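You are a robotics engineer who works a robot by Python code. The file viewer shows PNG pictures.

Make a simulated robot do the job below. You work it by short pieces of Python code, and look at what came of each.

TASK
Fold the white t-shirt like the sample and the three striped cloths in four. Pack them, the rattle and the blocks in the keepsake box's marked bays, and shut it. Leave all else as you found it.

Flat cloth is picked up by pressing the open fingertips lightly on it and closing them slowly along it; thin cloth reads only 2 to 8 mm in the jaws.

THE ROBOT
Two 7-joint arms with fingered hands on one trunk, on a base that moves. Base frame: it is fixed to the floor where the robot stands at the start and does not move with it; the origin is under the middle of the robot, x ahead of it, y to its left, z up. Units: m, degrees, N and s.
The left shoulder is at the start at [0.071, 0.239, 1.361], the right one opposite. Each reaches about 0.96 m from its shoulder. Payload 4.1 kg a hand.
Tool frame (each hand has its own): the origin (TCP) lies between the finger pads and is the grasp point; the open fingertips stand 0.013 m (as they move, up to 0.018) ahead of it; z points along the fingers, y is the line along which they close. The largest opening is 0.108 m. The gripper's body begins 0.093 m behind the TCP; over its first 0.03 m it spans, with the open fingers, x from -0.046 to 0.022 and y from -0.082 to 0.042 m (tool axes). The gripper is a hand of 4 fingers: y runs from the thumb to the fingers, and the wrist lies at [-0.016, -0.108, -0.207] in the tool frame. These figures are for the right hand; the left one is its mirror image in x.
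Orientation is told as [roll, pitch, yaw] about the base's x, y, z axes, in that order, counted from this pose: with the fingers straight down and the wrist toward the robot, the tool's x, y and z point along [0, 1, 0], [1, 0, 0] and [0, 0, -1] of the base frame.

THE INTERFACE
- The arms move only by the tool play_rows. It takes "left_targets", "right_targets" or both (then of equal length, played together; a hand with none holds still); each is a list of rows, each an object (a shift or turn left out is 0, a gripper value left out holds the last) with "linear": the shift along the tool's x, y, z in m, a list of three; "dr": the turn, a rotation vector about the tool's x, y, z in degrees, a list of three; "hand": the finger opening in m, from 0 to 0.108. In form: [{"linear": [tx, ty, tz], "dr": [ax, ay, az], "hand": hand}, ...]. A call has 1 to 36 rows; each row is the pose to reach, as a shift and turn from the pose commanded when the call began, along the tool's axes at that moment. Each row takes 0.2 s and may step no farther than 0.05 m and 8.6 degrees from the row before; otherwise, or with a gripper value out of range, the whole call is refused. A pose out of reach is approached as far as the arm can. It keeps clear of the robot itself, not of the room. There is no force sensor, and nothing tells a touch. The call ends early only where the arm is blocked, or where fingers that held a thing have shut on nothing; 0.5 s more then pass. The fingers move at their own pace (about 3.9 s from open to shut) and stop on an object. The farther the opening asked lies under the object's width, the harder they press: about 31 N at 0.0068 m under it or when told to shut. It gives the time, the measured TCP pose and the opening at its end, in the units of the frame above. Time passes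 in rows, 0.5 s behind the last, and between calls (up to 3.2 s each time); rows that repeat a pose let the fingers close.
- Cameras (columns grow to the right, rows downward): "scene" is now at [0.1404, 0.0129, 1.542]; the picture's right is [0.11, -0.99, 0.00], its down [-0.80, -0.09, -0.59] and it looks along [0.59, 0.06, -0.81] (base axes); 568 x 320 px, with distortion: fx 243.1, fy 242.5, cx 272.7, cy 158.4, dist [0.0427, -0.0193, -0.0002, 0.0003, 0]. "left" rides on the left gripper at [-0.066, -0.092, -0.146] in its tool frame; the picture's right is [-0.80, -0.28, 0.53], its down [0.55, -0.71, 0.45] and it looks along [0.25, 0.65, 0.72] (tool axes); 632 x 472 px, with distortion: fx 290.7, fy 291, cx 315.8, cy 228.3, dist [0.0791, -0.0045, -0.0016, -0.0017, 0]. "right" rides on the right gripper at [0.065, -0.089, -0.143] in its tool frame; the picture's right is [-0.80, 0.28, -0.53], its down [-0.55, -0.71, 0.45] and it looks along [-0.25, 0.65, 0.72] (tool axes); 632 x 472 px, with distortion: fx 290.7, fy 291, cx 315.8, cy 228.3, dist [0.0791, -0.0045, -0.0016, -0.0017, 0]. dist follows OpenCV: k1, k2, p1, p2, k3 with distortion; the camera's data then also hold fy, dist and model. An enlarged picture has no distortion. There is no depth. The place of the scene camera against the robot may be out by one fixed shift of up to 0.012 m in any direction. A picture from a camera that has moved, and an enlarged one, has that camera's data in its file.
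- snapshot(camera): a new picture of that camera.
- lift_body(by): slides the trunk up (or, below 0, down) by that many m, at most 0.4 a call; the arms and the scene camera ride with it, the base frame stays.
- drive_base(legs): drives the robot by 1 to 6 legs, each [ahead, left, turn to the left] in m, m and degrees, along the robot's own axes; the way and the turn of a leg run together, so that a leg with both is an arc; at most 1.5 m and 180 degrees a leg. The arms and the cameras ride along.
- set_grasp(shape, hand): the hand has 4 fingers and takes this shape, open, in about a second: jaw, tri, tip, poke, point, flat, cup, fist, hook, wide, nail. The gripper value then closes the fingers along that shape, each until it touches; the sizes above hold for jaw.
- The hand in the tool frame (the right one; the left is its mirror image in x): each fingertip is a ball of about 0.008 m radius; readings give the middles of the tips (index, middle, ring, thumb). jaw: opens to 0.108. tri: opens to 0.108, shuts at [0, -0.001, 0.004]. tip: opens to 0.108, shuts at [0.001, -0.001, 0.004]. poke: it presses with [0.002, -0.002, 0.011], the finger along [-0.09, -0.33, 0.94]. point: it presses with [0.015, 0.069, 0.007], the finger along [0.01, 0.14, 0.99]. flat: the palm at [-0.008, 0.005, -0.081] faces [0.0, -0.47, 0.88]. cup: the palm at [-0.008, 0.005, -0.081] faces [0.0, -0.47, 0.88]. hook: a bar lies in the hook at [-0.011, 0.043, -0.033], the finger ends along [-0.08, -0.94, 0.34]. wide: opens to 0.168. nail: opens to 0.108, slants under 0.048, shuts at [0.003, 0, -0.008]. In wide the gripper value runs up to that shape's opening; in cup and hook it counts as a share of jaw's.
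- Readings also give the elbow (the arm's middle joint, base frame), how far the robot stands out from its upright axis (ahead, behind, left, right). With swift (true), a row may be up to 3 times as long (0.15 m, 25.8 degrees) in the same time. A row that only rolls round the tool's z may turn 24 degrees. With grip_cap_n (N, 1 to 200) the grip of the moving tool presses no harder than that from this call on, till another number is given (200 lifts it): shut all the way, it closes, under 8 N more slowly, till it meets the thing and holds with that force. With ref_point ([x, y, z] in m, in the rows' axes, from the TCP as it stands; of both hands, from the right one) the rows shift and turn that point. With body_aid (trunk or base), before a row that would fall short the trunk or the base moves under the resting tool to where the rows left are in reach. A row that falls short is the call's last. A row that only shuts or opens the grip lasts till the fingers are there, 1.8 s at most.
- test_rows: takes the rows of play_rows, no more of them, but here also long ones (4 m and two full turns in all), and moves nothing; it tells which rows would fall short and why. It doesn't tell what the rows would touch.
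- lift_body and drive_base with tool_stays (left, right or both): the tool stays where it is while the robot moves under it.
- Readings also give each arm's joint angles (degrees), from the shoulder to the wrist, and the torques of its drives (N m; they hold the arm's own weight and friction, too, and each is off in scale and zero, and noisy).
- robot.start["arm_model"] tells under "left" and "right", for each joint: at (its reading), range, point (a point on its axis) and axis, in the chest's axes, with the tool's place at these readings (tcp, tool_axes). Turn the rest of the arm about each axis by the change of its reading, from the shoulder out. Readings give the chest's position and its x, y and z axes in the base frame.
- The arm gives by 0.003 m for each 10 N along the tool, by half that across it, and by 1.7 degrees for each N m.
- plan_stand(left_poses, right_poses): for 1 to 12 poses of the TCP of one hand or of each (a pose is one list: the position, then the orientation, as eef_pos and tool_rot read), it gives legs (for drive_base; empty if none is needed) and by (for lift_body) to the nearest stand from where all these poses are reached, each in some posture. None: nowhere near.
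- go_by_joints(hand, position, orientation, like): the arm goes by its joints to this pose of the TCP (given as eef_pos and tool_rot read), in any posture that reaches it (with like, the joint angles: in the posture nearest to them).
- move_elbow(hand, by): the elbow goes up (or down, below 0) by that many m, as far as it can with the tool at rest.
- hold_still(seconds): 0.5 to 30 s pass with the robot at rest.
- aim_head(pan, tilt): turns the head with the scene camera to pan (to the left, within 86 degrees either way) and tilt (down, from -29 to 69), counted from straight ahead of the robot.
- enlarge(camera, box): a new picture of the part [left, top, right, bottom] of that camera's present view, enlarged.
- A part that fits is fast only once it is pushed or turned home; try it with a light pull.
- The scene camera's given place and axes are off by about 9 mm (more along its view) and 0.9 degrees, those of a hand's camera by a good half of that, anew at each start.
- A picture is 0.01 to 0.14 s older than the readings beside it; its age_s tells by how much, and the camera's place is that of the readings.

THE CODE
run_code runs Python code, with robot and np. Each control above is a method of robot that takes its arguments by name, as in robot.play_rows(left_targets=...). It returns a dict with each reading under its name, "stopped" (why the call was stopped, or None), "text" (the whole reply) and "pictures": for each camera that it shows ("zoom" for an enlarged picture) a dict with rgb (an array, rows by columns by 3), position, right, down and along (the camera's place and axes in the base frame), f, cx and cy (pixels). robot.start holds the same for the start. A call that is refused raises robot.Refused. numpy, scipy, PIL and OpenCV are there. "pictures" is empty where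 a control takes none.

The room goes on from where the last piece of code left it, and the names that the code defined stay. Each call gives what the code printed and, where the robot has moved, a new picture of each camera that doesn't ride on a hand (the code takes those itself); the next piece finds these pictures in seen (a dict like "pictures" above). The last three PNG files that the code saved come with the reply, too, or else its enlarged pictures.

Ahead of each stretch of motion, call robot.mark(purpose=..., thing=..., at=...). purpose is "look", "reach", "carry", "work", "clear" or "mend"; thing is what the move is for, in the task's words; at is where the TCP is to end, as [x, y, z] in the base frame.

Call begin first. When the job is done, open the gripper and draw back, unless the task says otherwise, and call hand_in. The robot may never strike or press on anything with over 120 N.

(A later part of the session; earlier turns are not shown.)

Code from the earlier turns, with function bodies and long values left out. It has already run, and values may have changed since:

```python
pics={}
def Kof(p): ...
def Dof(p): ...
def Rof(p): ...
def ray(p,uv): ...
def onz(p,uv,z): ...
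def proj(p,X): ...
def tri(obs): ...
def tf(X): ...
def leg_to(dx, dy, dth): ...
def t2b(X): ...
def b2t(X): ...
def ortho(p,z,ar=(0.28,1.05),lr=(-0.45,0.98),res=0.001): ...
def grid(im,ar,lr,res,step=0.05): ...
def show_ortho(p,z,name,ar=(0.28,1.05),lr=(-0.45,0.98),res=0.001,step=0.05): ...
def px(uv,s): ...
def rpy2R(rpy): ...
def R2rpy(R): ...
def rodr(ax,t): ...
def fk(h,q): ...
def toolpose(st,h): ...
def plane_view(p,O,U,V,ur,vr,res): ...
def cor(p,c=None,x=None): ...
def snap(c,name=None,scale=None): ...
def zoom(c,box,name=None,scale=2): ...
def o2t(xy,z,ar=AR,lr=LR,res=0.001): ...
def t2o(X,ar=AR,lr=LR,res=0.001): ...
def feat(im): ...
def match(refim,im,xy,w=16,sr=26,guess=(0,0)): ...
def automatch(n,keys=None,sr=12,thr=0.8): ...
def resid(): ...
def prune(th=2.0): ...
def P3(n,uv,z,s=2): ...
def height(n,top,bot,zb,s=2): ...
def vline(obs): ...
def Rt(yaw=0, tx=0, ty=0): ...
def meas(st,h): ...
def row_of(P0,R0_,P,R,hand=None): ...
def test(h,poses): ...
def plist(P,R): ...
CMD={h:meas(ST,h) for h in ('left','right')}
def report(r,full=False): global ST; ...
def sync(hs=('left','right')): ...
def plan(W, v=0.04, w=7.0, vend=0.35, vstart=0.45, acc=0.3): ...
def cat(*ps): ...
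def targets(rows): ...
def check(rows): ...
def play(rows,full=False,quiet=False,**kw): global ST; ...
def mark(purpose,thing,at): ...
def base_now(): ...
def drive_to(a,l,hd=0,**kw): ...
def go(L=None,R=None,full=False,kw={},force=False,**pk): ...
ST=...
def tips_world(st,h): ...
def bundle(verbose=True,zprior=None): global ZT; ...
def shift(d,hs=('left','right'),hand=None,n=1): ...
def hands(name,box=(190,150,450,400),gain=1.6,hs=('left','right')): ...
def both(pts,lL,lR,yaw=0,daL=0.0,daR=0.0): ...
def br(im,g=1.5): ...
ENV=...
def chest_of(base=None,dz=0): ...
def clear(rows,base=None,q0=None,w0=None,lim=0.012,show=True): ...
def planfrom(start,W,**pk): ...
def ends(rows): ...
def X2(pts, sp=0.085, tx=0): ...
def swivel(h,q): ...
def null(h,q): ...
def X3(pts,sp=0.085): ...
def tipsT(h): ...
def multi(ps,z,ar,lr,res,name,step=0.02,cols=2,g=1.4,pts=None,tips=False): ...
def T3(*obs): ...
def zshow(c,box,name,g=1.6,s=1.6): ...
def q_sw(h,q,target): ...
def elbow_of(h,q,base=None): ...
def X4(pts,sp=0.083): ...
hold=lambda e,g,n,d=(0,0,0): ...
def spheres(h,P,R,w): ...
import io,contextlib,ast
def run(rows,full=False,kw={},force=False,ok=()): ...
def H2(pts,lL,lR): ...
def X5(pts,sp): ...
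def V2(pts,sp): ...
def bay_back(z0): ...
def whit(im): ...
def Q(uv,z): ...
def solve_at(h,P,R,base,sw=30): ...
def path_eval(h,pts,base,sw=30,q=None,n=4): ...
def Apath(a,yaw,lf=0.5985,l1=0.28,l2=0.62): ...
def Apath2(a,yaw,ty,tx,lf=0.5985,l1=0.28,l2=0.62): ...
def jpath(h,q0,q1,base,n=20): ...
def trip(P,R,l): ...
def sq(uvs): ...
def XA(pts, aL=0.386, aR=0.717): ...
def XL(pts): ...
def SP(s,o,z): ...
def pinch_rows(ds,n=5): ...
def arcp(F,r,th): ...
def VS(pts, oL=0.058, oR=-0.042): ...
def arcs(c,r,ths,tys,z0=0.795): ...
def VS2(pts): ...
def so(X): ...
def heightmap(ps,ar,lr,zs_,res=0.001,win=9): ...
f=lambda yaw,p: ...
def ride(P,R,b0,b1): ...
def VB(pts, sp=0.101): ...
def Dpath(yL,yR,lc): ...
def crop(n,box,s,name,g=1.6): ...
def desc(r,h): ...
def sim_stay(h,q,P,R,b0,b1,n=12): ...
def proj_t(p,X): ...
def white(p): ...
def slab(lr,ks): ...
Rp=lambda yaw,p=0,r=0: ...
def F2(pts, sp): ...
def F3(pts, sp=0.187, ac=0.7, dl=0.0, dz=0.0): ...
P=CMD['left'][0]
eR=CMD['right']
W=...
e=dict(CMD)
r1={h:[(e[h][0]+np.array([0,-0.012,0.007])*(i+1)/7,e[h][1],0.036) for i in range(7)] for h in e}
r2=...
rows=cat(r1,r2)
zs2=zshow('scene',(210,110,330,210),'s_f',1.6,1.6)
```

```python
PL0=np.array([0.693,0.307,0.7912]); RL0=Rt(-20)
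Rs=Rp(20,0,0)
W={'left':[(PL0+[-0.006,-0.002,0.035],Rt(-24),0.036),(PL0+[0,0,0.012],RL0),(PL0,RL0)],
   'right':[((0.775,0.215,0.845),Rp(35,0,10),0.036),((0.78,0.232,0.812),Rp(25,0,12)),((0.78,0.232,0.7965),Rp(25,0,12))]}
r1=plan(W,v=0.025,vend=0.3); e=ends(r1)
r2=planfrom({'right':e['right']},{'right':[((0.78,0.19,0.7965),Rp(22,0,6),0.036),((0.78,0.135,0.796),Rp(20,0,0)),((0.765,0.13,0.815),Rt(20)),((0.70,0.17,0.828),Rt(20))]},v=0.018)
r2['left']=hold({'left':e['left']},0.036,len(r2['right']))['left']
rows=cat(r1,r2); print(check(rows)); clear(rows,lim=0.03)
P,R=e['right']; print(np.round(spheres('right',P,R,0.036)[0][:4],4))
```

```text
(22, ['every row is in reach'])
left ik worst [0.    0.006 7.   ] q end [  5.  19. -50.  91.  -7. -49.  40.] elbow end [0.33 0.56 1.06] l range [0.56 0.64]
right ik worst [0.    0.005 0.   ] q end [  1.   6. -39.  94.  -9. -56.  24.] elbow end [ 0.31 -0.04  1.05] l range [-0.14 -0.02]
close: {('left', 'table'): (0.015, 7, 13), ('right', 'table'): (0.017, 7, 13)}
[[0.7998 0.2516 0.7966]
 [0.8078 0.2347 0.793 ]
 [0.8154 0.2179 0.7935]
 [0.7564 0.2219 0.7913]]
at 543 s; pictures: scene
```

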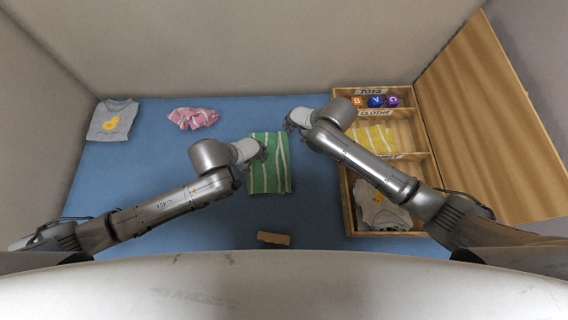

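```python
W['right']=[((0.768,0.22,0.845),Rp(35,0,8),0.036),((0.77,0.242,0.812),Rp(25,0,10)),((0.77,0.242,0.7958),Rp(25,0,10))]
r1=plan(W,v=0.025,vend=0.3); e=ends(r1)
r2=planfrom({'right':e['right']},{'right':[((0.77,0.19,0.7958),Rp(22,0,7),0.036),((0.77,0.13,0.7955),Rp(20,0,4)),((0.755,0.125,0.818),Rt(20)),((0.70,0.165,0.832),Rt(20))]},v=0.018)
r2['left']=hold({'left':e['left']},0.036,len(r2['right']))['left']
rows=cat(r1,r2); clear(rows,lim=0.03)
mark('work','green striped cloth',(0.77,0.13,0.796))
run(rows,full=True)
hands('h_c',box=(100,150,560,472))
zs2=zshow('scene',(210,110,330,210),'s_f',1.6,1.6)
multi([zs2,pics['h_cl'],pics['h_cr']],0.783,(0.54,0.86),(0.08,0.40),0.0006,'g_o',step=0.02,cols=3,tips=True)
```

```text
left ik worst [0.    0.006 7.   ] q end [  5.  19. -50.  91.  -7. -49.  40.] elbow end [0.33 0.56 1.06] l range [0.56 0.64]
right ik worst [0.    0.012 0.   ] q end [  1.   8. -40.  96.  -8. -57.  25.] elbow end [ 0.31 -0.05  1.05] l range [-0.14 -0.01]
close: {('left', 'table'): (0.015, 7, 13), ('right', 'table'): (0.017, 7, 13)}
close {}
L [0.6937 0.3064 0.7935] err mm [ 0.7 -0.6  2.3] deg [-0.5  0.  -0.1] w 0.0375 elbow [0.33 0.56 1.06]
   q [4.8, 19.2, -50.1, 91.9, -7.6, -49.0, 40.3] tau [6.33, 0.54, 1.15, 5.6, -0.45, -0.08, 0.14] 
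   tips [[-0.0086, 0.0259, 0.0041], [0.0099, 0.0261, 0.0049], [0.0276, 0.0253, 0.0], [0.0023, -0.0259, 0.0027]]
R [0.6998 0.1646 0.8316] err mm [-0.2 -0.4 -0.4] deg [-0.2  0.1  0.1] w 0.0365 elbow [ 0.33 -0.09  1.05]
   q [3.9, 13.4, -46.0, 96.5, -7.4, -56.9, 33.5] tau [10.09, -1.34, 2.24, 8.53, -1.26, 0.76, -0.04] 
   tips [[0.0075, 0.0266, 0.0044], [-0.0101, 0.0263, 0.0043], [-0.0268, 0.0257, 0.0003], [-0.0019, -0.0256, 0.0031]]
base [0.207 0.223] -0.1 chest z 1.4268 out [0.56, 0.29, 0.42, 0.38] t 547.8
at 548 s; pictures: scene, h_c.png, s_f.png, g_o.png
```

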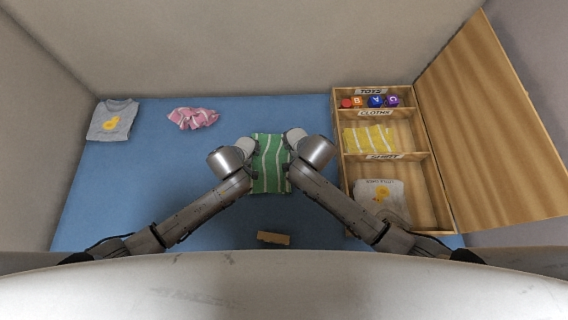

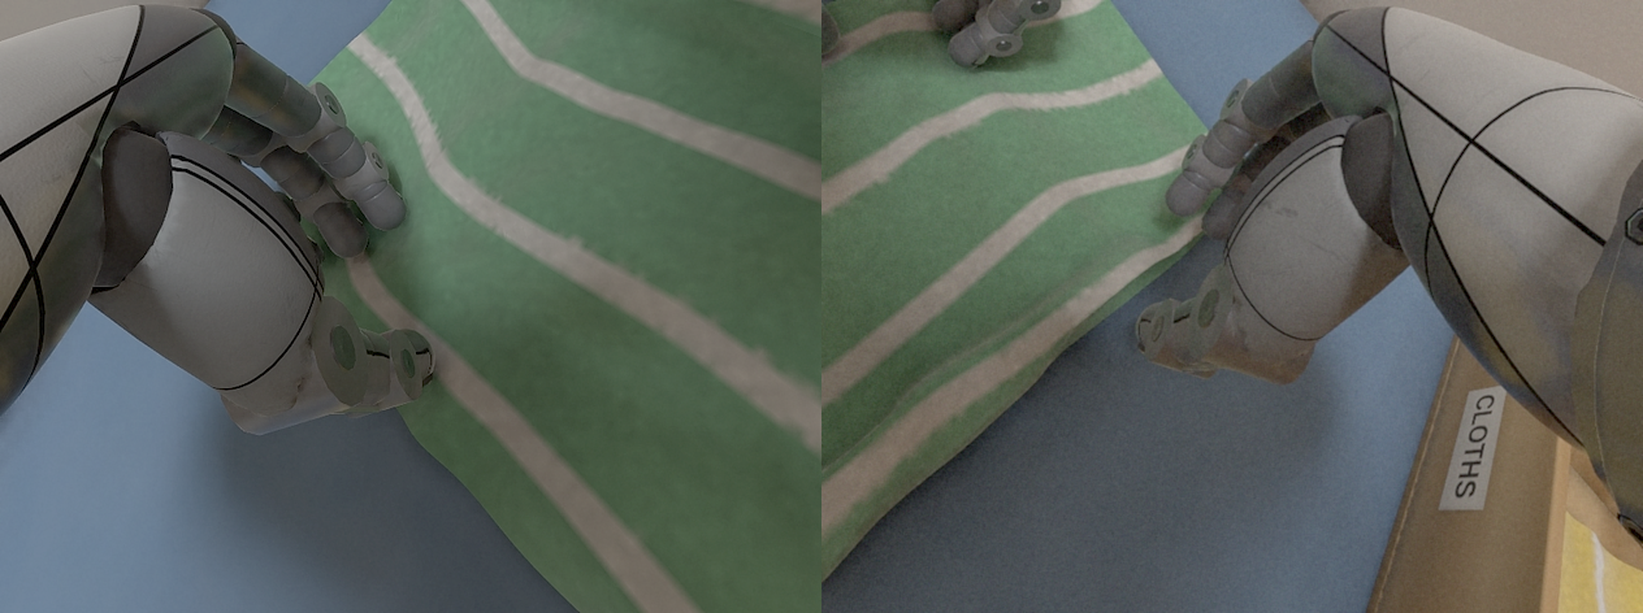

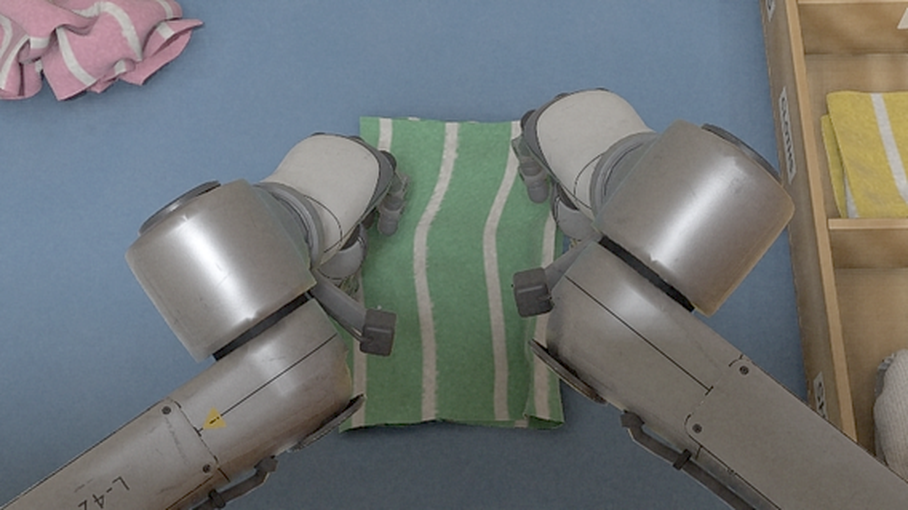

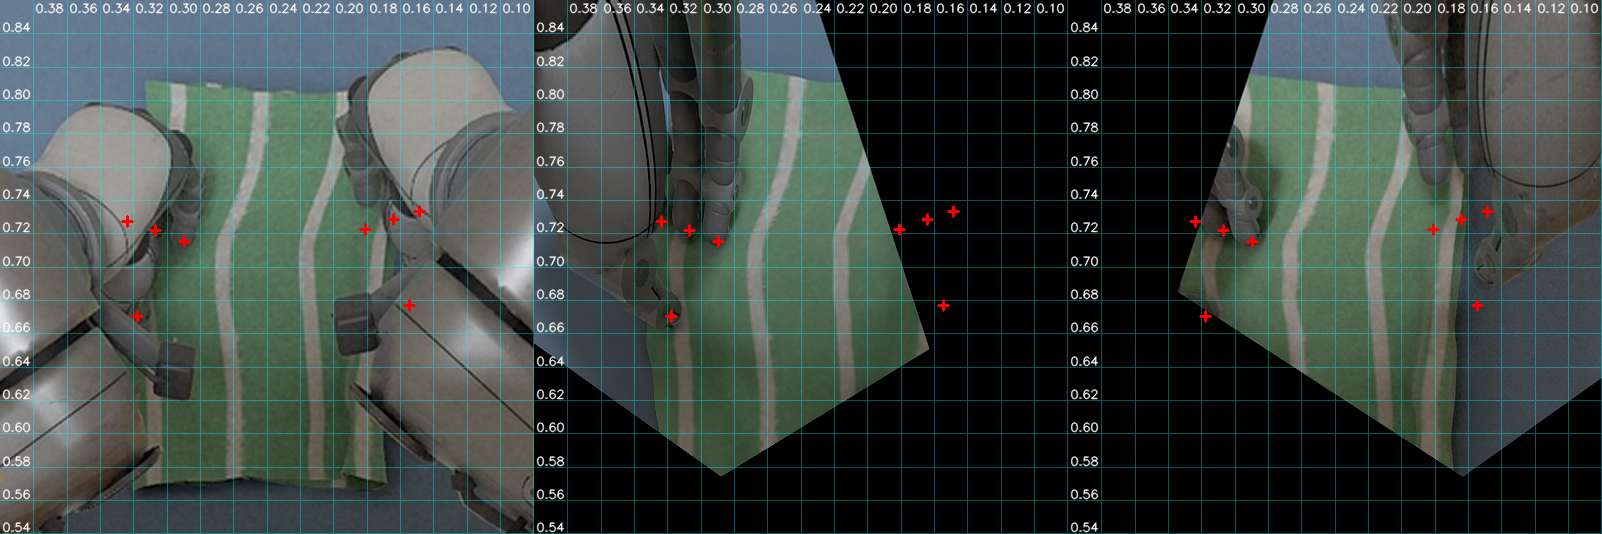

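```python
ENV['yellow']=((0.697,0.825),(-0.215,-0.034),(0.78,0.795))
def VV(pts,sp=0.115):  # a,l,z,yL,yR,pitch ahead,opening
    return {'left':[((a,l+sp/2,z),Rp(yL,p),o) for a,l,z,yL,yR,p,o in pts],'right':[((a,l-sp/2,z),Rp(yR,p),o) for a,l,z,yL,yR,p,o in pts]}
def evalrows(rows,base,q0):
    b=io.StringIO()
    with contextlib.redirect_stdout(b): q=clear(rows,base=base,q0=q0,w0=0,lim=0.02)
    return q,b.getvalue()
lc=-0.12
for base in ((0.207,0.223,0,1.30),(0.207,0.223,0,1.36),(0.20,0.17,-6,1.427),(0.20,0.17,-6,1.36),(0.21,0.22,-10,1.36),(0.19,0.2,-12,1.36),(0.23,0.2,-12,1.427)):
    yL,yR=-24,16
    pts=[(0.635,lc,0.95,yL,yR,0,0),(0.70,lc,0.90,yL,yR,0,0),(0.775,lc,0.84,yL,yR,0,0),(0.803,lc,0.812,yL,yR,0,0)]
    W=VV(pts); st={h:(np.array(W[h][0][0]),W[h][0][1]) for h in W}
    q0={'left':solve_at('left',*st['left'],base,55),'right':solve_at('right',*st['right'],base,22)}
    rr=planfrom(st,{h:W[h][1:] for h in W},v=0.02)
    print(base); print(evalrows(rr,base,q0)[1])
```

```text
(0.207, 0.223, 0, 1.3)
left ik worst [0.002 0.133 0.   ] q end [ 47. -21. -58.  44.   2. -57.  53.] elbow end [0.51 0.27 1.06] l range [0.27 0.29]
right ik worst [0.    0.019 0.   ] q end [ 10.  18.   8.  97.  29. -74. -18.] elbow end [ 0.38 -0.14  0.95] l range [-0.16 -0.14]
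close: {('left', 'div1'): (-0.004, 12, 11), ('left', 'yellow'): (0.005, 12, 0), ('right', 'div1'): (-0.003, 12, 8), ('right', 'lid2'): (0.016, 9, 19), ('right', 'yellow'): (0.005, 12, 0), ('L', 'R'): (0.006, 0, (20, 20))}

(0.207, 0.223, 0, 1.36)
left ik worst [ 0.023  1.458 12.   ] q end [ 54. -21. -80.  29.  17. -43.  66.] elbow end [0.52 0.26 1.14] l range [0.26 0.29]
right ik worst [ 0.     0.006 12.   ] q end [ 10.  16.   8.  89.  28. -66. -23.] elbow end [ 0.38 -0.12  1.  ] l range [-0.14 -0.12]
close: {('left', 'div1'): (-0.004, 12, 11), ('left', 'yellow'): (0.005, 12, 0), ('right', 'div1'): (-0.003, 12, 8), ('right', 'lid2'): (0.016, 9, 19), ('right', 'yellow'): (0.005, 12, 0), ('L', 'R'): (0.006, 0, (20, 20))}

(0.2, 0.17, -6, 1.427)
left ik worst [0.    0.013 0.   ] q end [ 37. -21. -37.  29. -20. -37.  49.] elbow end [0.48 0.2  1.15] l range [0.2  0.24]
right ik worst [0.    0.018 1.   ] q end [ 15.  13.  -8.  74.  25. -52. -17.] elbow end [ 0.37 -0.16  1.07] l range [-0.18 -0.16]
close: {('left', 'div1'): (-0.004, 12, 11), ('left', 'yellow'): (0.005, 12, 0), ('right', 'div1'): (-0.003, 12, 8), ('right', 'lid2'): (0.016, 9, 19), ('right', 'yellow'): (0.005, 12, 0), ('L', 'R'): (0.006, 0, (20, 20))}

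(0.2, 0.17, -6, 1.36)
left ik worst [0.    0.016 0.   ] q end [ 32. -18. -38.  51. -15. -53.  40.] elbow end [0.47 0.23 1.06] l range [0.23 0.24]
right ik worst [ 0.     0.006 12.   ] q end [ 14.  15.  -7.  87.  24. -62. -13.] elbow end [ 0.37 -0.18  1.01] l range [-0.2  -0.18]
close: {('left', 'div1'): (-0.004, 12, 11), ('left', 'yellow'): (0.005, 12, 0), ('right', 'div1'): (-0.003, 12, 8), ('right', 'lid2'): (0.016, 9, 19), ('right', 'yellow'): (0.005, 12, 0), ('L', 'R'): (0.006, 0, (20, 20))}

(0.21, 0.22, -10, 1.36)
left ik worst [0.    0.014 0.   ] q end [ 36. -18. -41.  46. -14. -53.  49.] elbow end [0.5  0.25 1.07] l range [0.25 0.27]
right ik worst [ 0.     0.007 12.   ] q end [ 18.  15.  -6.  82.  29. -62. -19.] elbow end [ 0.37 -0.14  1.02] l range [-0.17 -0.14]
close: {('left', 'div1'): (-0.004, 12, 11), ('left', 'yellow'): (0.005, 12, 0), ('right', 'div1'): (-0.003, 12, 8), ('right', 'lid2'): (0.016, 9, 19), ('right', 'yellow'): (0.005, 12, 0), ('L', 'R'): (0.006, 0, (20, 20))}

(0.19, 0.2, -12, 1.36)
left ik worst [0.    0.016 0.   ] q end [ 34. -16. -34.  49. -16. -53.  43.] elbow end [0.48 0.24 1.07] l range [0.24 0.25]
right ik worst [ 0.     0.009 12.   ] q end [ 22.  15. -12.  78.  28. -60. -16.] elbow end [ 0.37 -0.16  1.03] l range [-0.19 -0.16]
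close: {('left', 'div1'): (-0.004, 12, 11), ('left', 'yellow'): (0.005, 12, 0), ('right', 'div1'): (-0.003, 12, 8), ('right', 'lid2'): (0.016, 9, 19), ('right', 'yellow'): (0.005, 12, 0), ('L', 'R'): (0.006, 0, (20, 20))}

(0.23, 0.2, -12, 1.427)
left ik worst [0.    0.015 0.   ] q end [ 30. -18. -36.  40. -24. -44.  51.] elbow end [0.5  0.23 1.12] l range [0.23 0.26]
right ik worst [ 0.    0.01 12.  ] q end [ 17.  12. -10.  74.  28. -53. -22.] elbow end [ 0.38 -0.14  1.08] l range [-0.16 -0.14]
close: {('left', 'div1'): (-0.004, 12, 11), ('left', 'yellow'): (0.005, 12, 0), ('right', 'div1'): (-0.003, 12, 8), ('right', 'lid2'): (0.016, 9, 19), ('right', 'yellow'): (0.005, 12, 0), ('L', 'R'): (0.006, 0, (20, 20))}
at 548 s; pictures: none, as the robot has not moved
```

```python
PR0=np.array([0.6905,0.1925,0.7912])
rows=plan({'right':[(PR0+[0.002,-0.004,0.02],Rt(20),0.036),(PR0,Rt(20))]},v=0.016,vend=0.3)
rows['left']=hold({'left':CMD['left']},0.036,len(rows['right']))['left']
mark('work','green striped cloth',PR0)
run(rows)
play(shift((0,0,0),hand=0,n=1),full=True)
W=VV([(0.695,0.249,0.83,-21,19,0,0),(0.715,0.235,0.91,-21,19,0,0),(0.75,0.20,0.975,-20,20,2,0)],sp=0.113)
rows=plan(W,v=0.028,vend=0.3)
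mark('carry','green striped cloth',(0.73,-0.12,0.82))
run(rows,full=True)
hands('h_c',box=(100,150,560,472))
zs2=zshow('scene',(240,100,340,190),'s_f',1.6,1.6)
```

```text
close {('L', 'R'): (0.005, 5, (20, 20))}
L [0.6934 0.306  0.7937] err mm [ 0.4 -1.   2.5] deg [-0.5  0.  -0.1] w 0.0363 elbow [0.33 0.56 1.06]
R [0.6904 0.192  0.7936] err mm [-0.1 -0.5  2.4] deg [-0.2  0.1  0.1] w 0.037 elbow [ 0.34 -0.08  1.05]
base [0.207 0.223] -0.1 chest z 1.4274 out [0.56, 0.29, 0.42, 0.38] t 549.5
L [0.693  0.3043 0.7944] err mm [ 0.  -2.7  3.2] deg [-0.3 -0.3 -0.1] w 0.0 elbow [0.33 0.56 1.06]
   q [4.9, 19.1, -50.2, 91.9, -7.1, -49.1, 40.2] tau [6.51, 3.58, 2.98, 3.53, -0.99, -0.71, -0.23] 
   tips [[-0.01, 0.0026, 0.0048], [0.0114, 0.0043, 0.0041], [0.0281, 0.0012, 0.0007], [-0.0013, -0.0092, 0.003]]
R [0.691  0.1936 0.7947] err mm [0.5 1.1 3.5] deg [-0.3  0.4 -0. ] w 0.0 elbow [ 0.34 -0.08  1.05]
   q [6.0, 12.4, -51.8, 88.0, -11.5, -51.4, 42.0] tau [5.72, 1.23, 2.25, 3.81, -0.81, -0.71, -0.24] 
   tips [[0.0091, 0.0034, 0.0034], [-0.0079, 0.0034, 0.0052], [-0.0271, -0.0014, -0.0004], [0.0017, -0.0106, 0.0031]]
base [0.207 0.223] -0.1 chest z 1.4274 out [0.54, 0.29, 0.42, 0.38] t 552.0
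close {('L', 'R'): (0.003, 2, (20, 20))}
L [0.7497 0.2541 0.9741] err mm [-0.3 -2.4 -0.9] deg [-0.  -0.2  0.2] w 0.0 elbow [0.42 0.54 1.08]
   q [17.8, 17.2, -48.3, 111.2, 1.1, -77.1, 38.2] tau [12.18, 0.8, 4.71, 7.55, -1.83, 0.02, -0.1] 
   tips [[-0.01, 0.0026, 0.0048], [0.0075, 0.0037, 0.0061], [0.0281, 0.0012, 0.0007], [-0.0001, -0.0086, 0.0028]]
R [0.7501 0.1427 0.9749] err mm [ 0.1 -0.8 -0.1] deg [ 0.2  0.1 -0.1] w 0.0 elbow [ 0.4  -0.12  1.08]
   q [14.6, 19.8, -43.3, 114.2, 3.7, -76.5, 33.5] tau [13.17, 2.92, 5.01, 7.16, -1.99, 0.06, -0.18] 
   tips [[0.0095, 0.0039, 0.0058], [-0.0089, 0.0029, 0.0045], [-0.0271, -0.0014, -0.0004], [0.0011, -0.0088, 0.0033]]
base [0.207 0.223] -0.1 chest z 1.4274 out [0.59, 0.29, 0.4, 0.42] t 554.6
at 555 s; pictures: scene, h_c.png, s_f.png
```

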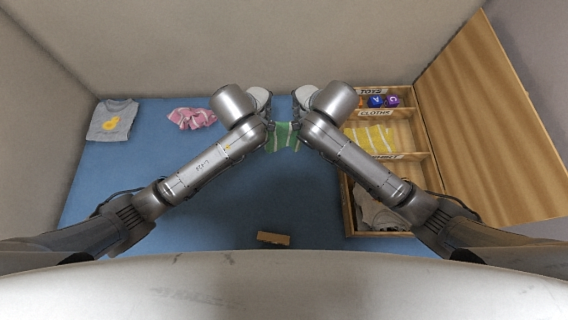

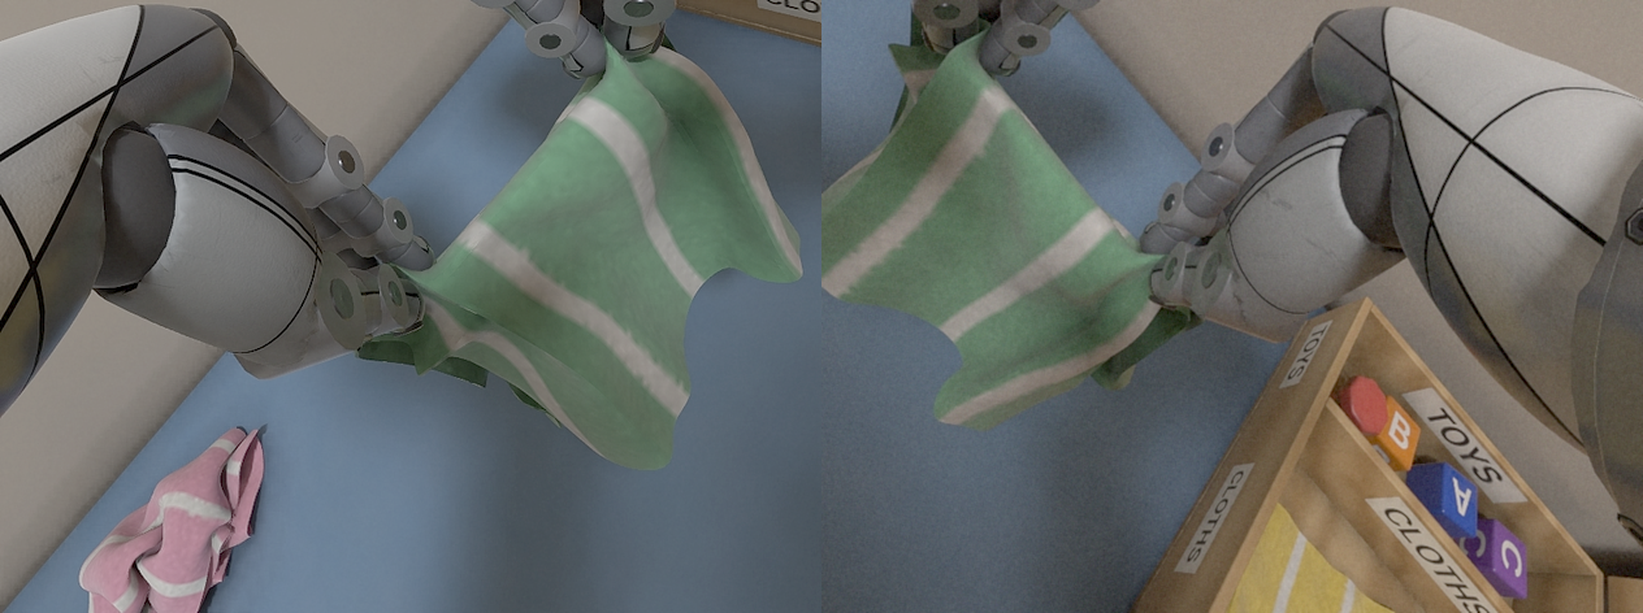

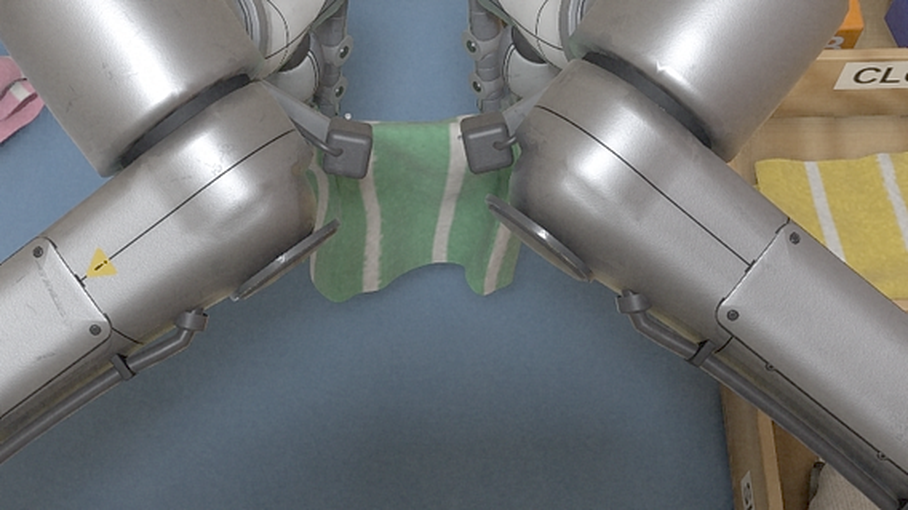

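```python
for nm,a,b in [('A2',(688,400),(825-821,292)),('A1',(697,290),(950-821,338)),('mid',(797,262),(945-821,417))]:
    print(nm,T3(('h_cl',a,1.3),('h_cr',b,1.3)))
zl=zshow('left',(270,290,450,440),'l_a',1.9,1.3)
zr=zshow('right',(170,290,350,440),'r_a',1.9,1.3)
```

```text
A2 (array([0.6809, 0.2194, 0.892 ]), [[2.0, 1.9], [2.2, -1.3]])
A1 (array([0.7122, 0.1798, 0.8574]), [[0.4, 0.3], [0.4, -0.3]])
mid (array([0.6861, 0.1554, 0.88  ]), [[2.3, 1.5], [1.9, -1.6]])
at 555 s; pictures: l_a.png, r_a.png
```

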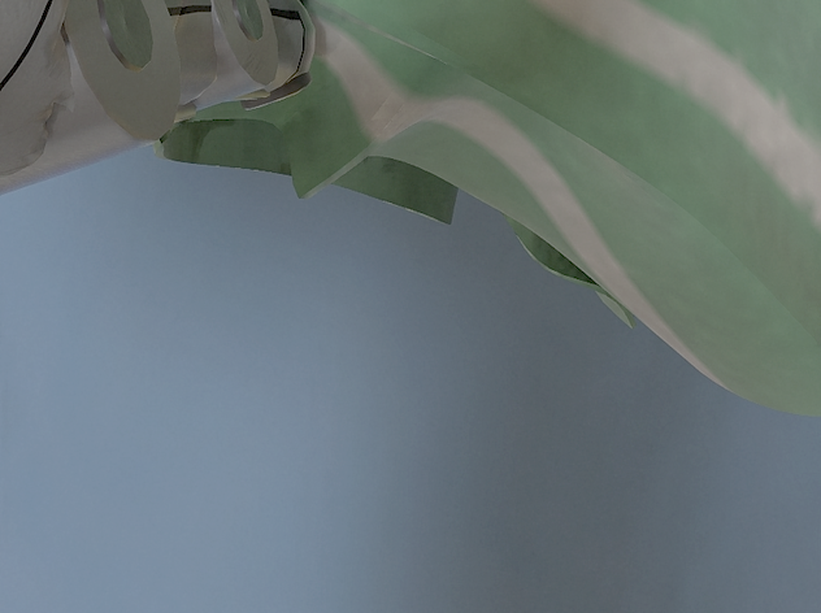

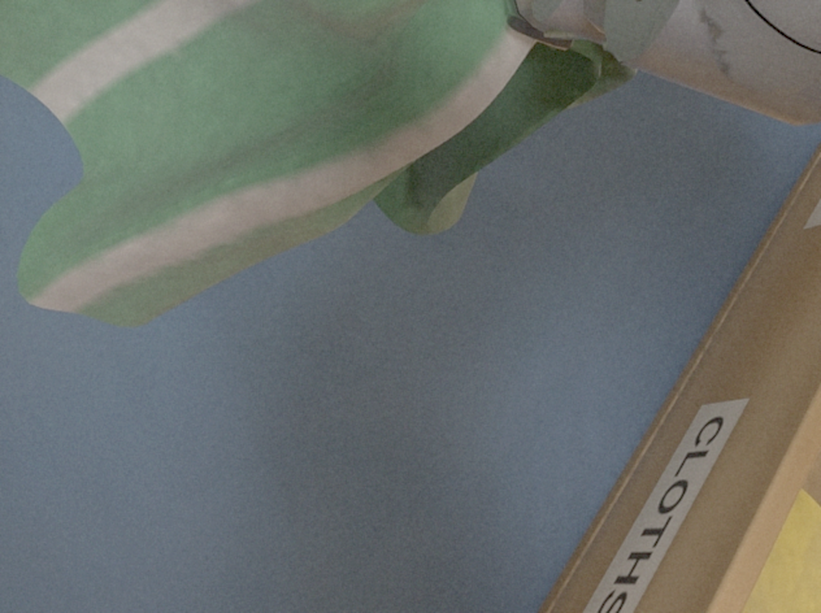

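```python
mark('carry','green striped cloth',(0.795,-0.12,0.818))
drive_to(0.225,0.19,-12)
lc=-0.121; yL,yR=-23,18
W=VV([(0.69,-0.02,0.995,-28,13,2,0),(0.615,-0.105,0.985,yL,yR,0,0),(0.602,lc,0.945,yL,yR,0,0),(0.635,lc,0.908,yL,yR,0,0),(0.68,lc,0.887,yL,yR,0,0)],sp=0.115)
# keep the line between the hands turning smoothly from the base's heading to square
for i,d in ((0,0.007),(1,0.001)):
    for h,s_ in (('left',1),('right',-1)):
        p=W[h][i]; W[h][i]=((p[0][0]+s_*d,p[0][1],p[0][2]),p[1],p[2])
rows=plan(W,v=0.025,vend=0.4); print(check(rows)); q=clear(rows,lim=0.03)
r2=planfrom(ends(rows),VV([(0.73,lc,0.87,yL,yR,0,0),(0.775,lc,0.845,yL,yR,2,0),(0.80,lc,0.825,yL,yR,5,0)]),v=0.015); clear(r2,q0=q,w0=0,lim=0.03)
```

```text
L [0.7634 0.109  0.9741] err mm [0. 0. 0.] deg [0. 0. 0.] w 0.0 elbow [0.5  0.46 1.08]
R [0.7407 0.0002 0.9749] err mm [0. 0. 0.] deg [0. 0. 0.] w 0.0 elbow [ 0.35 -0.19  1.08]
base [0.223 0.187] -12.0 chest z 1.4274 out [0.59, 0.29, 0.4, 0.42] t 557.2
(17, ['every row is in reach'])
left ik worst [ 0.     0.016 16.   ] q end [ 20.  -5. -62.  80. -17. -73.  61.] elbow end [0.47 0.31 1.08] l range [0.31 0.45]
right ik worst [0.    0.013 0.   ] q end [  4.  40. -34. 109.  28. -51.  11.] elbow end [ 0.25 -0.3   1.13] l range [-0.33 -0.2 ]
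close: {('left', 'div2'): (0.025, 16, 0), ('right', 'rightwall'): (-0.056, 9, 25), ('right', 'div2'): (0.026, 16, 0), ('right', 'lid2'): (0.024, 16, 19), ('right', 'lid3'): (-0.001, 16, 23), ('L', 'R'): (0.004, 0, (20, 20))}
left ik worst [ 0.     0.021 10.   ] q end [ 32.  -7. -60.  51. -16. -51.  68.] elbow end [0.52 0.27 1.11] l range [0.27 0.31]
right ik worst [0.    0.005 1.   ] q end [ 18.  30. -37.  80.  31. -37.   3.] elbow end [ 0.36 -0.26  1.11] l range [-0.3  -0.26]
close: {('left', 'boxL'): (0.025, 10, 10), ('left', 'div1'): (0.012, 10, 11), ('left', 'div2'): (0.023, 1, 3), ('left', 'yellow'): (0.018, 10, 0), ('right', 'rightwall'): (-0.024, 0, 25), ('right', 'div1'): (0.012, 10, 8), ('right', 'div2'): (0.023, 1, 3), ('right', 'lid2'): (0.007, 7, 24), ('right', 'lid3'): (-0.012, 6, 24), ('right', 'yellow'): (0.018, 10, 3), ('L', 'R'): (0.008, 10, (20, 20))}
at 557 s; pictures: scene
```

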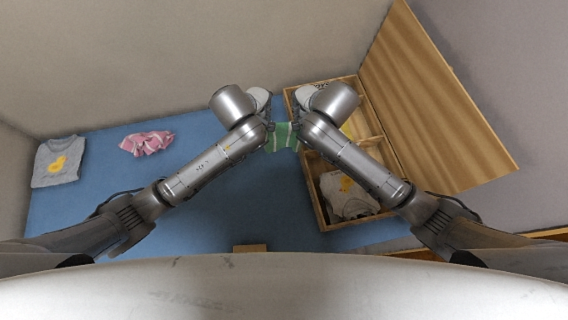

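```python
qR=np.array(ST['right_joint angles']); qL=np.array(ST['left_joint angles']); print(swivel('right',qR),swivel('left',qL))
cp,cR=chest_of()
allr=cat(rows,r2)
for sw in (15,8,2,-4):
    q_=q_sw('right',qR,sw); E=cp+cR@fk('right',q_)[2][3]; E0=cp+cR@fk('right',qR)[2][3]
    print(sw,np.round(q_),np.round(E,3),round(E[2]-E0[2],3)); clear(allr,q0={'left':qL,'right':q_},w0=0,lim=0.02)
```

```text
28.40160504893894 28.329874321194147
15 [ 10.  11. -35. 113.   0. -78.  22.] [ 0.329 -0.132  1.057] -0.02
left ik worst [ 0.     0.016 16.   ] q end [ 32.  -7. -60.  51. -16. -51.  68.] elbow end [0.52 0.27 1.11] l range [0.27 0.45]
right ik worst [ 0.     0.005 18.   ] q end [ 15.  22. -25.  80.  31. -43. -10.] elbow end [ 0.35 -0.21  1.09] l range [-0.27 -0.14]
close: {('left', 'div1'): (0.012, 27, 11), ('left', 'yellow'): (0.018, 27, 0), ('right', 'rightwall'): (0.01, 9, 25), ('right', 'div1'): (0.012, 27, 8), ('right', 'lid2'): (0.012, 27, 19), ('right', 'lid3'): (0.018, 24, 19), ('right', 'yellow'): (0.018, 27, 3), ('L', 'R'): (0.004, 0, (20, 20))}
8 [  8.   5. -31. 113.  -2. -79.  15.] [ 0.322 -0.098  1.051] -0.026
left ik worst [ 0.     0.016 16.   ] q end [ 32.  -7. -60.  51. -16. -51.  68.] elbow end [0.52 0.27 1.11] l range [0.27 0.45]
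right ik worst [ 0.     0.006 18.   ] q end [ 14.  18. -19.  80.  30. -46. -16.] elbow end [ 0.35 -0.19  1.08] l range [-0.23 -0.1 ]
close: {('left', 'div1'): (0.012, 27, 11), ('left', 'yellow'): (0.018, 27, 0), ('right', 'div1'): (0.012, 27, 8), ('right', 'lid2'): (0.012, 27, 19), ('right', 'lid3'): (0.018, 24, 19), ('right', 'yellow'): (0.018, 27, 3), ('L', 'R'): (0.004, 0, (20, 20))}
2 [  6.   1. -27. 112.  -3. -79.  10.] [ 0.318 -0.069  1.049] -0.028
left ik worst [ 0.     0.016 16.   ] q end [ 32.  -7. -60.  51. -16. -51.  68.] elbow end [0.52 0.27 1.11] l range [0.27 0.45]
right ik worst [ 0.     0.006 18.   ] q end [ 14.  14. -14.  79.  29. -49. -21.] elbow end [ 0.35 -0.17  1.07] l range [-0.19 -0.07]
close: {('left', 'div1'): (0.012, 27, 11), ('left', 'yellow'): (0.018, 27, 0), ('right', 'div1'): (0.012, 27, 8), ('right', 'lid2'): (0.012, 27, 19), ('right', 'lid3'): (0.018, 24, 19), ('right', 'yellow'): (0.018, 27, 3), ('L', 'R'): (0.004, 0, (20, 20))}
-4 [  5.  -4. -24. 112.  -5. -79.   5.] [ 0.316 -0.04   1.05 ] -0.027
left ik worst [ 0.     0.016 16.   ] q end [ 32.  -7. -60.  51. -16. -51.  68.] elbow end [0.52 0.27 1.11] l range [0.27 0.45]
right ik worst [ 0.     0.007 18.   ] q end [ 14.  11.  -9.  79.  28. -51. -25.] elbow end [ 0.36 -0.15  1.07] l range [-0.16 -0.05]
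close: {('left', 'div1'): (0.012, 27, 11), ('left', 'yellow'): (0.018, 27, 0), ('right', 'div1'): (0.012, 27, 8), ('right', 'lid2'): (0.012, 27, 19), ('right', 'lid3'): (0.018, 24, 19), ('right', 'yellow'): (0.018, 27, 3), ('L', 'R'): (0.004, 0, (20, 20))}
at 557 s; pictures: none, as the robot has not moved
```

```python
r=robot.move_elbow(hand='right',by=-0.025); report(r); print(swivel('right',np.array(ST['right_joint angles'])))
clear(allr,w0=0,lim=0.03)
```

```text
L [0.7635 0.1088 0.9741] err mm [ 0.1 -0.2  0. ] deg [ 0.1 -0.1 -0.1] w 0.0 elbow [0.5  0.46 1.08]
R [0.7409 0.0008 0.9749] err mm [0.2 0.5 0. ] deg [ 0.1  0.1 -0. ] w 0.0 elbow [ 0.33 -0.12  1.06]
base [0.223 0.187] -12.0 chest z 1.4273 out [0.59, 0.29, 0.4, 0.36] t 558.9
13.919199805219709
left ik worst [ 0.     0.016 16.   ] q end [ 32.  -7. -60.  51. -16. -51.  68.] elbow end [0.52 0.27 1.11] l range [0.27 0.45]
right ik worst [ 0.     0.005 18.   ] q end [ 15.  21. -24.  80.  31. -44. -11.] elbow end [ 0.35 -0.21  1.08] l range [-0.26 -0.13]
close: {('left', 'boxL'): (0.025, 27, 10), ('left', 'div1'): (0.012, 27, 11), ('left', 'div2'): (0.023, 18, 3), ('left', 'yellow'): (0.018, 27, 0), ('right', 'rightwall'): (0.017, 9, 25), ('right', 'div1'): (0.012, 27, 8), ('right', 'div2'): (0.023, 18, 3), ('right', 'lid2'): (0.012, 27, 19), ('right', 'lid3'): (0.018, 24, 19), ('right', 'yellow'): (0.018, 27, 3), ('L', 'R'): (0.004, 0, (20, 20))}
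at 559 s; pictures: scene
```

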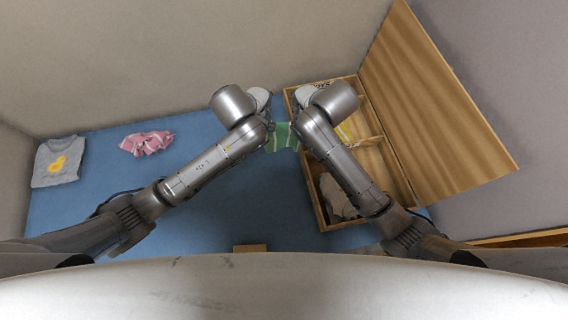

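```python
W=VV([(0.69,-0.02,0.995,-32,8,0,0),(0.62,-0.105,0.985,-30,10,-3,0),(0.605,lc,0.945,-28,12,-3,0),(0.635,lc,0.908,-26,14,-2,0),(0.68,lc,0.887,-24,16,0,0),(0.73,lc,0.872,yL,yR,0,0)],sp=0.115)
for i,d in ((0,0.007),(1,0.001)):
    for h,s_ in (('left',1),('right',-1)):
        p=W[h][i]; W[h][i]=((p[0][0]+s_*d,p[0][1],p[0][2]),p[1],p[2])
rows=plan(W,v=0.022,vend=0.4); clear(rows,lim=0.04)
run(rows,full=True)
hands('h_c',box=(100,180,600,472))
```

```text
left ik worst [ 0.     0.013 20.   ] q end [ 25.  -5. -59.  72. -13. -67.  61.] elbow end [0.5  0.3  1.09] l range [0.3  0.45]
right ik worst [ 0.     0.007 20.   ] q end [  7.  26. -22.  99.  29. -58.  -5.] elbow end [ 0.29 -0.23  1.08] l range [-0.24 -0.13]
close: {('left', 'boxL'): (0.032, 20, 2), ('left', 'div2'): (0.024, 17, 3), ('right', 'div2'): (0.024, 17, 3), ('right', 'lid2'): (0.017, 20, 19), ('right', 'lid3'): (0.018, 20, 19), ('L', 'R'): (0.003, 0, (20, 20))}
close {('L', 'R'): (0.003, 0, (20, 20))}
L [ 0.7301 -0.0658  0.8726] err mm [ 0.1 -2.3  0.6] deg [-0.  -0.1 -0.2] w 0.0 elbow [0.53 0.31 1.1 ]
   q [30.5, -1.1, -67.5, 73.9, -7.2, -68.8, 69.1] tau [13.44, -3.8, 3.64, 6.74, -1.6, -0.86, -0.13] 
   tips [[-0.0104, 0.0043, 0.0045], [0.0097, 0.0053, 0.0049], [0.0281, 0.0012, 0.0007], [-0.0027, -0.0049, 0.0033]]
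R [ 0.7303 -0.1775  0.8719] err mm [ 0.3  1.  -0.1] deg [-0.1  0.1  0.2] w 0.0 elbow [ 0.29 -0.24  1.09]
   q [6.9, 27.1, -23.4, 99.5, 29.4, -56.9, -2.9] tau [12.12, 9.91, 7.14, 6.52, -2.38, 0.6, -0.31] 
   tips [[0.01, 0.0033, 0.005], [-0.0091, 0.003, 0.0054], [-0.0271, -0.0014, -0.0004], [0.0008, -0.0075, 0.0028]]
base [0.223 0.187] -12.0 chest z 1.4271 out [0.62, 0.29, 0.3, 0.48] t 563.6
at 564 s; pictures: scene, h_c.png
```

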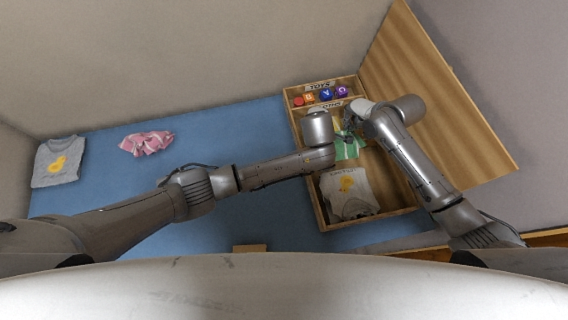

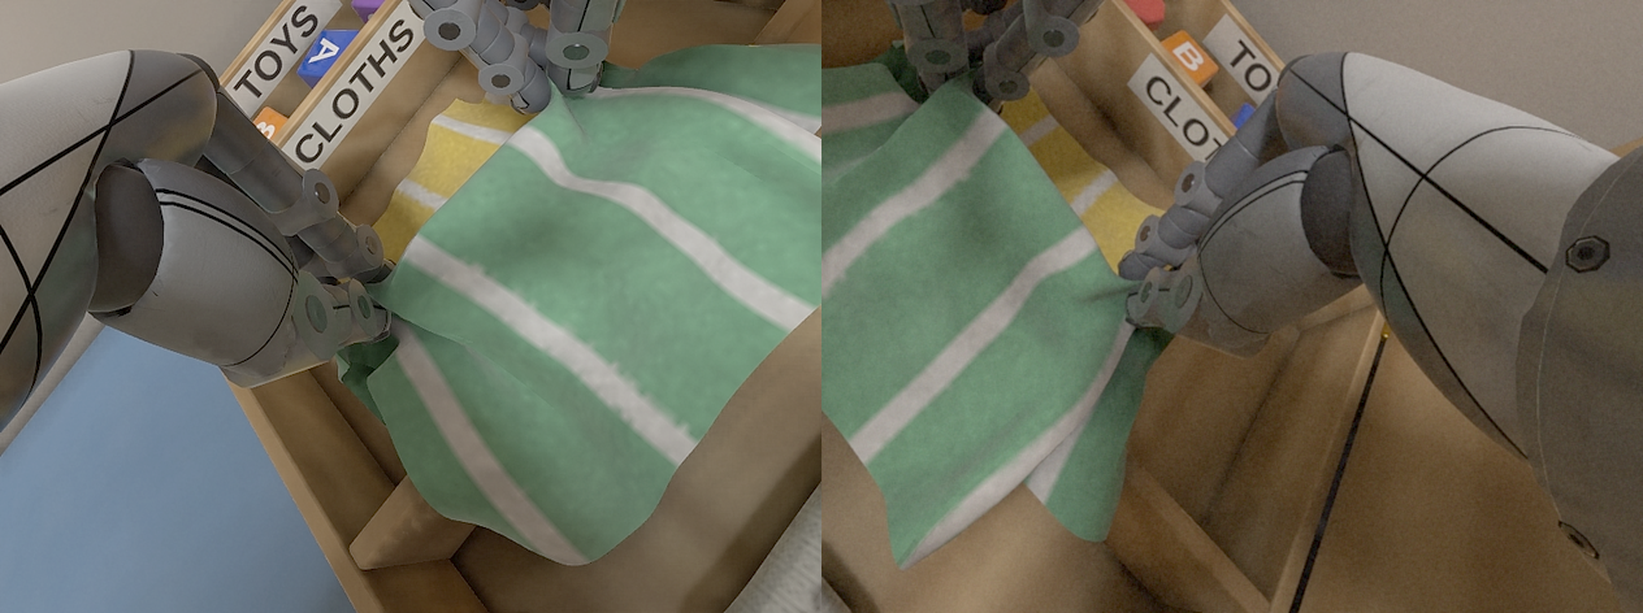

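```python
yL,yR=-25,18
rows=plan(VV([(0.752,lc,0.863,yL,yR,0,0),(0.772,lc,0.852,yL,yR,1,0)],sp=0.111),v=0.012,vend=0.4)
run(rows)
hands('h_c',box=(100,220,600,472))
zs2=zshow('scene',(315,115,385,185),'s_f',1.6,1.6)
multi([zs2,pics['h_cl'],pics['h_cr']],0.85,(0.62,0.82),(-0.25,0.0),0.0005,'g_o',step=0.02,cols=3,tips=True)
```

```text
close {('L', 'R'): (0.007, 2, (20, 20))}
L [ 0.7723 -0.0658  0.852 ] err mm [ 0.3 -0.3  0. ] deg [ 0.  -0.2 -0.1] w 0.0 elbow [0.55 0.3  1.11]
R [ 0.7714 -0.176   0.8512] err mm [-0.6  0.5 -0.8] deg [ 0.1  0.3 -0.3] w 0.0 elbow [ 0.33 -0.23  1.09]
base [0.223 0.187] -12.0 chest z 1.4271 out [0.66, 0.29, 0.31, 0.47] t 565.8
at 566 s; pictures: scene, h_c.png, s_f.png, g_o.png
```

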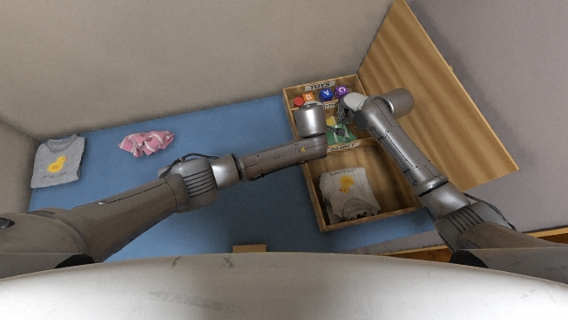

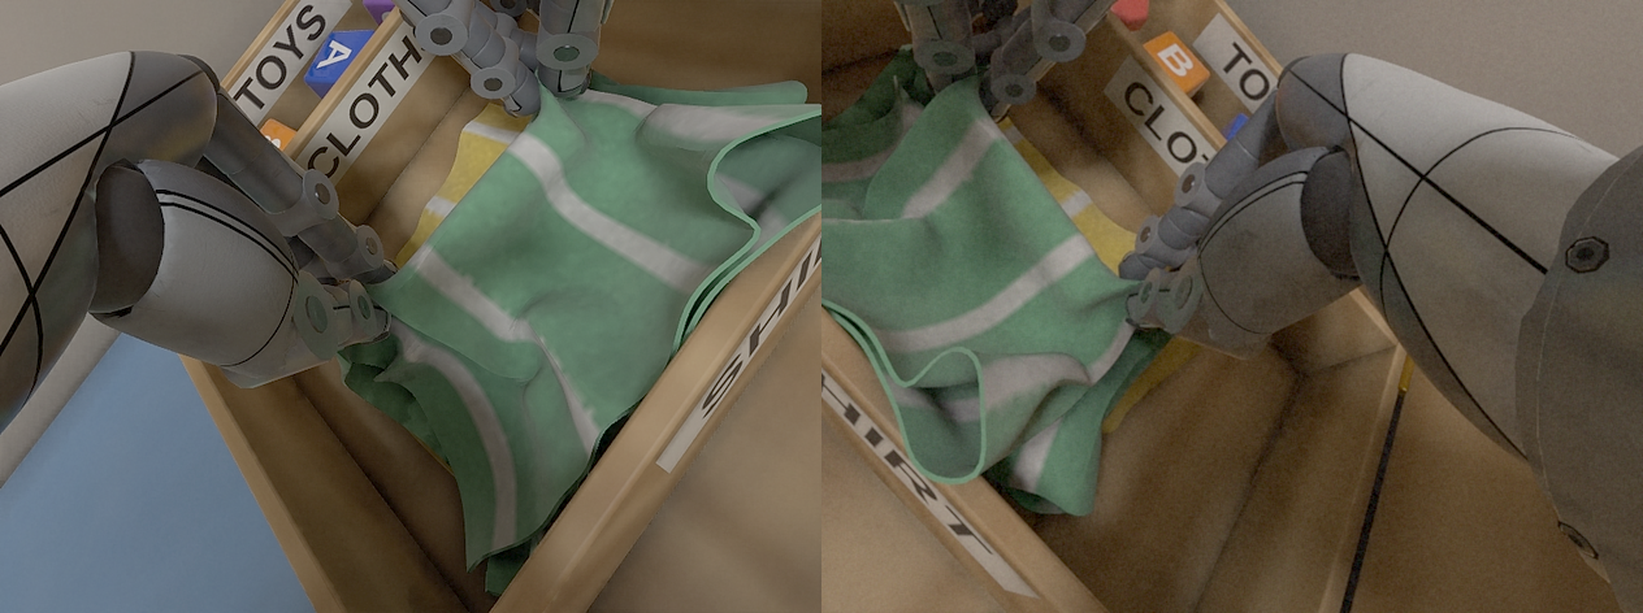

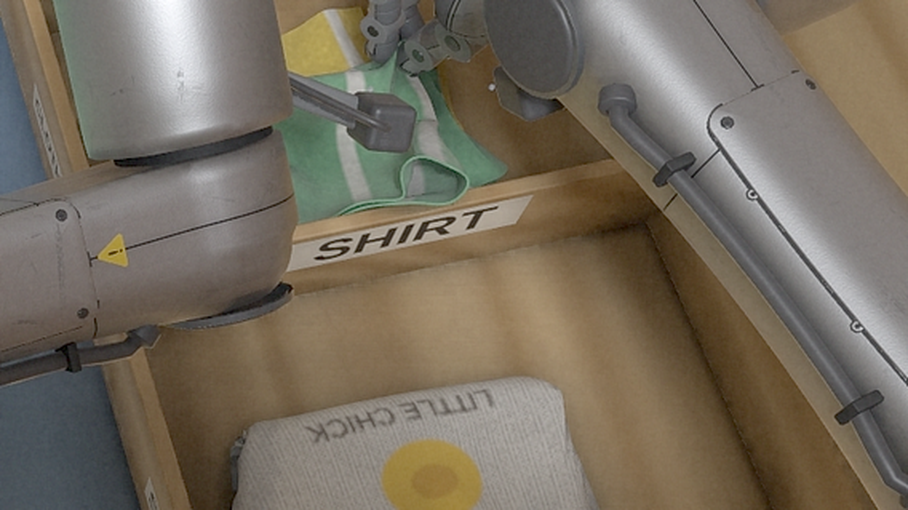

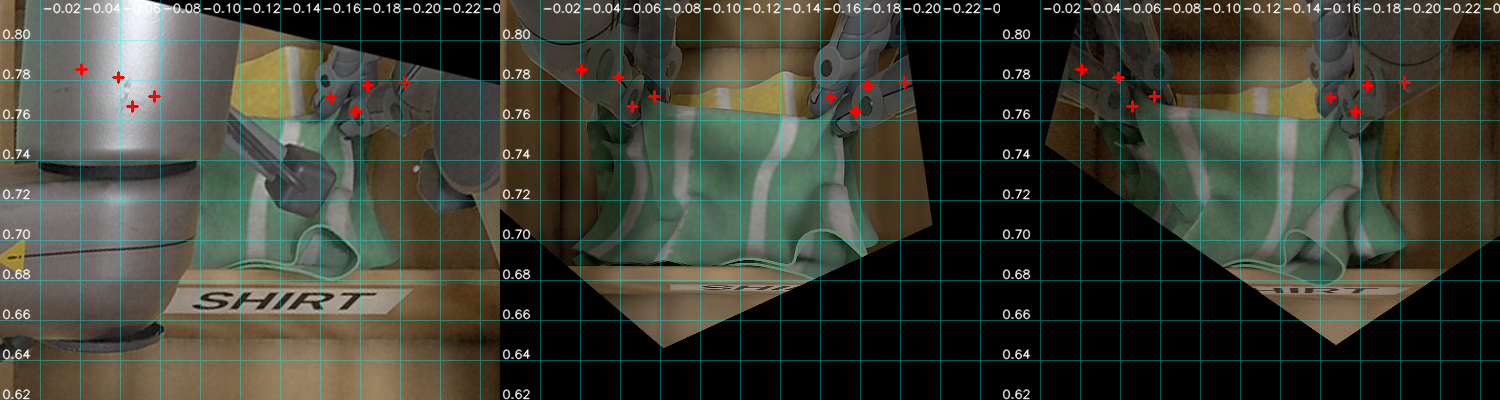

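```python
rows=plan(VV([(0.795,lc,0.846,yL,yR,2,0),(0.81,lc,0.836,yL,yR,6,0),(0.808,lc,0.824,yL,yR,8,0)],sp=0.111),v=0.010,vend=0.4)
clear(rows,lim=0.02); run(rows)
hands('h_c',box=(100,220,600,472))
zs2=zshow('scene',(310,100,380,170),'s_f',1.6,1.6)
multi([zs2,pics['h_cl'],pics['h_cr']],0.805,(0.66,0.86),(-0.25,0.0),0.0005,'g_o',step=0.02,cols=3,tips=True)
```

```text
left ik worst [0.    0.002 2.   ] q end [ 35.  -4. -69.  51. -14. -49.  75.] elbow end [0.55 0.28 1.12] l range [0.28 0.3 ]
right ik worst [0.    0.013 3.   ] q end [ 15.  21. -25.  79.  30. -39. -10.] elbow end [ 0.35 -0.21  1.08] l range [-0.23 -0.21]
close: {('left', 'div1'): (0.004, 5, 10), ('left', 'yellow'): (0.017, 7, 3), ('right', 'div1'): (0.006, 5, 10), ('right', 'lid2'): (0.014, 7, 19), ('right', 'yellow'): (0.017, 7, 3), ('L', 'R'): (0.007, 0, (20, 20))}
close {('left', 'div1'): (0.004, 5, 10), ('right', 'div1'): (0.006, 5, 10), ('L', 'R'): (0.007, 0, (20, 20))}
L [ 0.8086 -0.0667  0.824 ] err mm [ 0.6 -1.2  0. ] deg [-0.  -0.1 -0.2] w 0.0 elbow [0.57 0.29 1.13]
R [ 0.8084 -0.1766  0.8237] err mm [ 0.4 -0.1 -0.3] deg [0.1 0.1 0.2] w 0.0 elbow [ 0.35 -0.21  1.08]
base [0.223 0.187] -12.0 chest z 1.4271 out [0.69, 0.29, 0.31, 0.44] t 567.9
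at 568 s; pictures: scene, h_c.png, s_f.png, g_o.png
```

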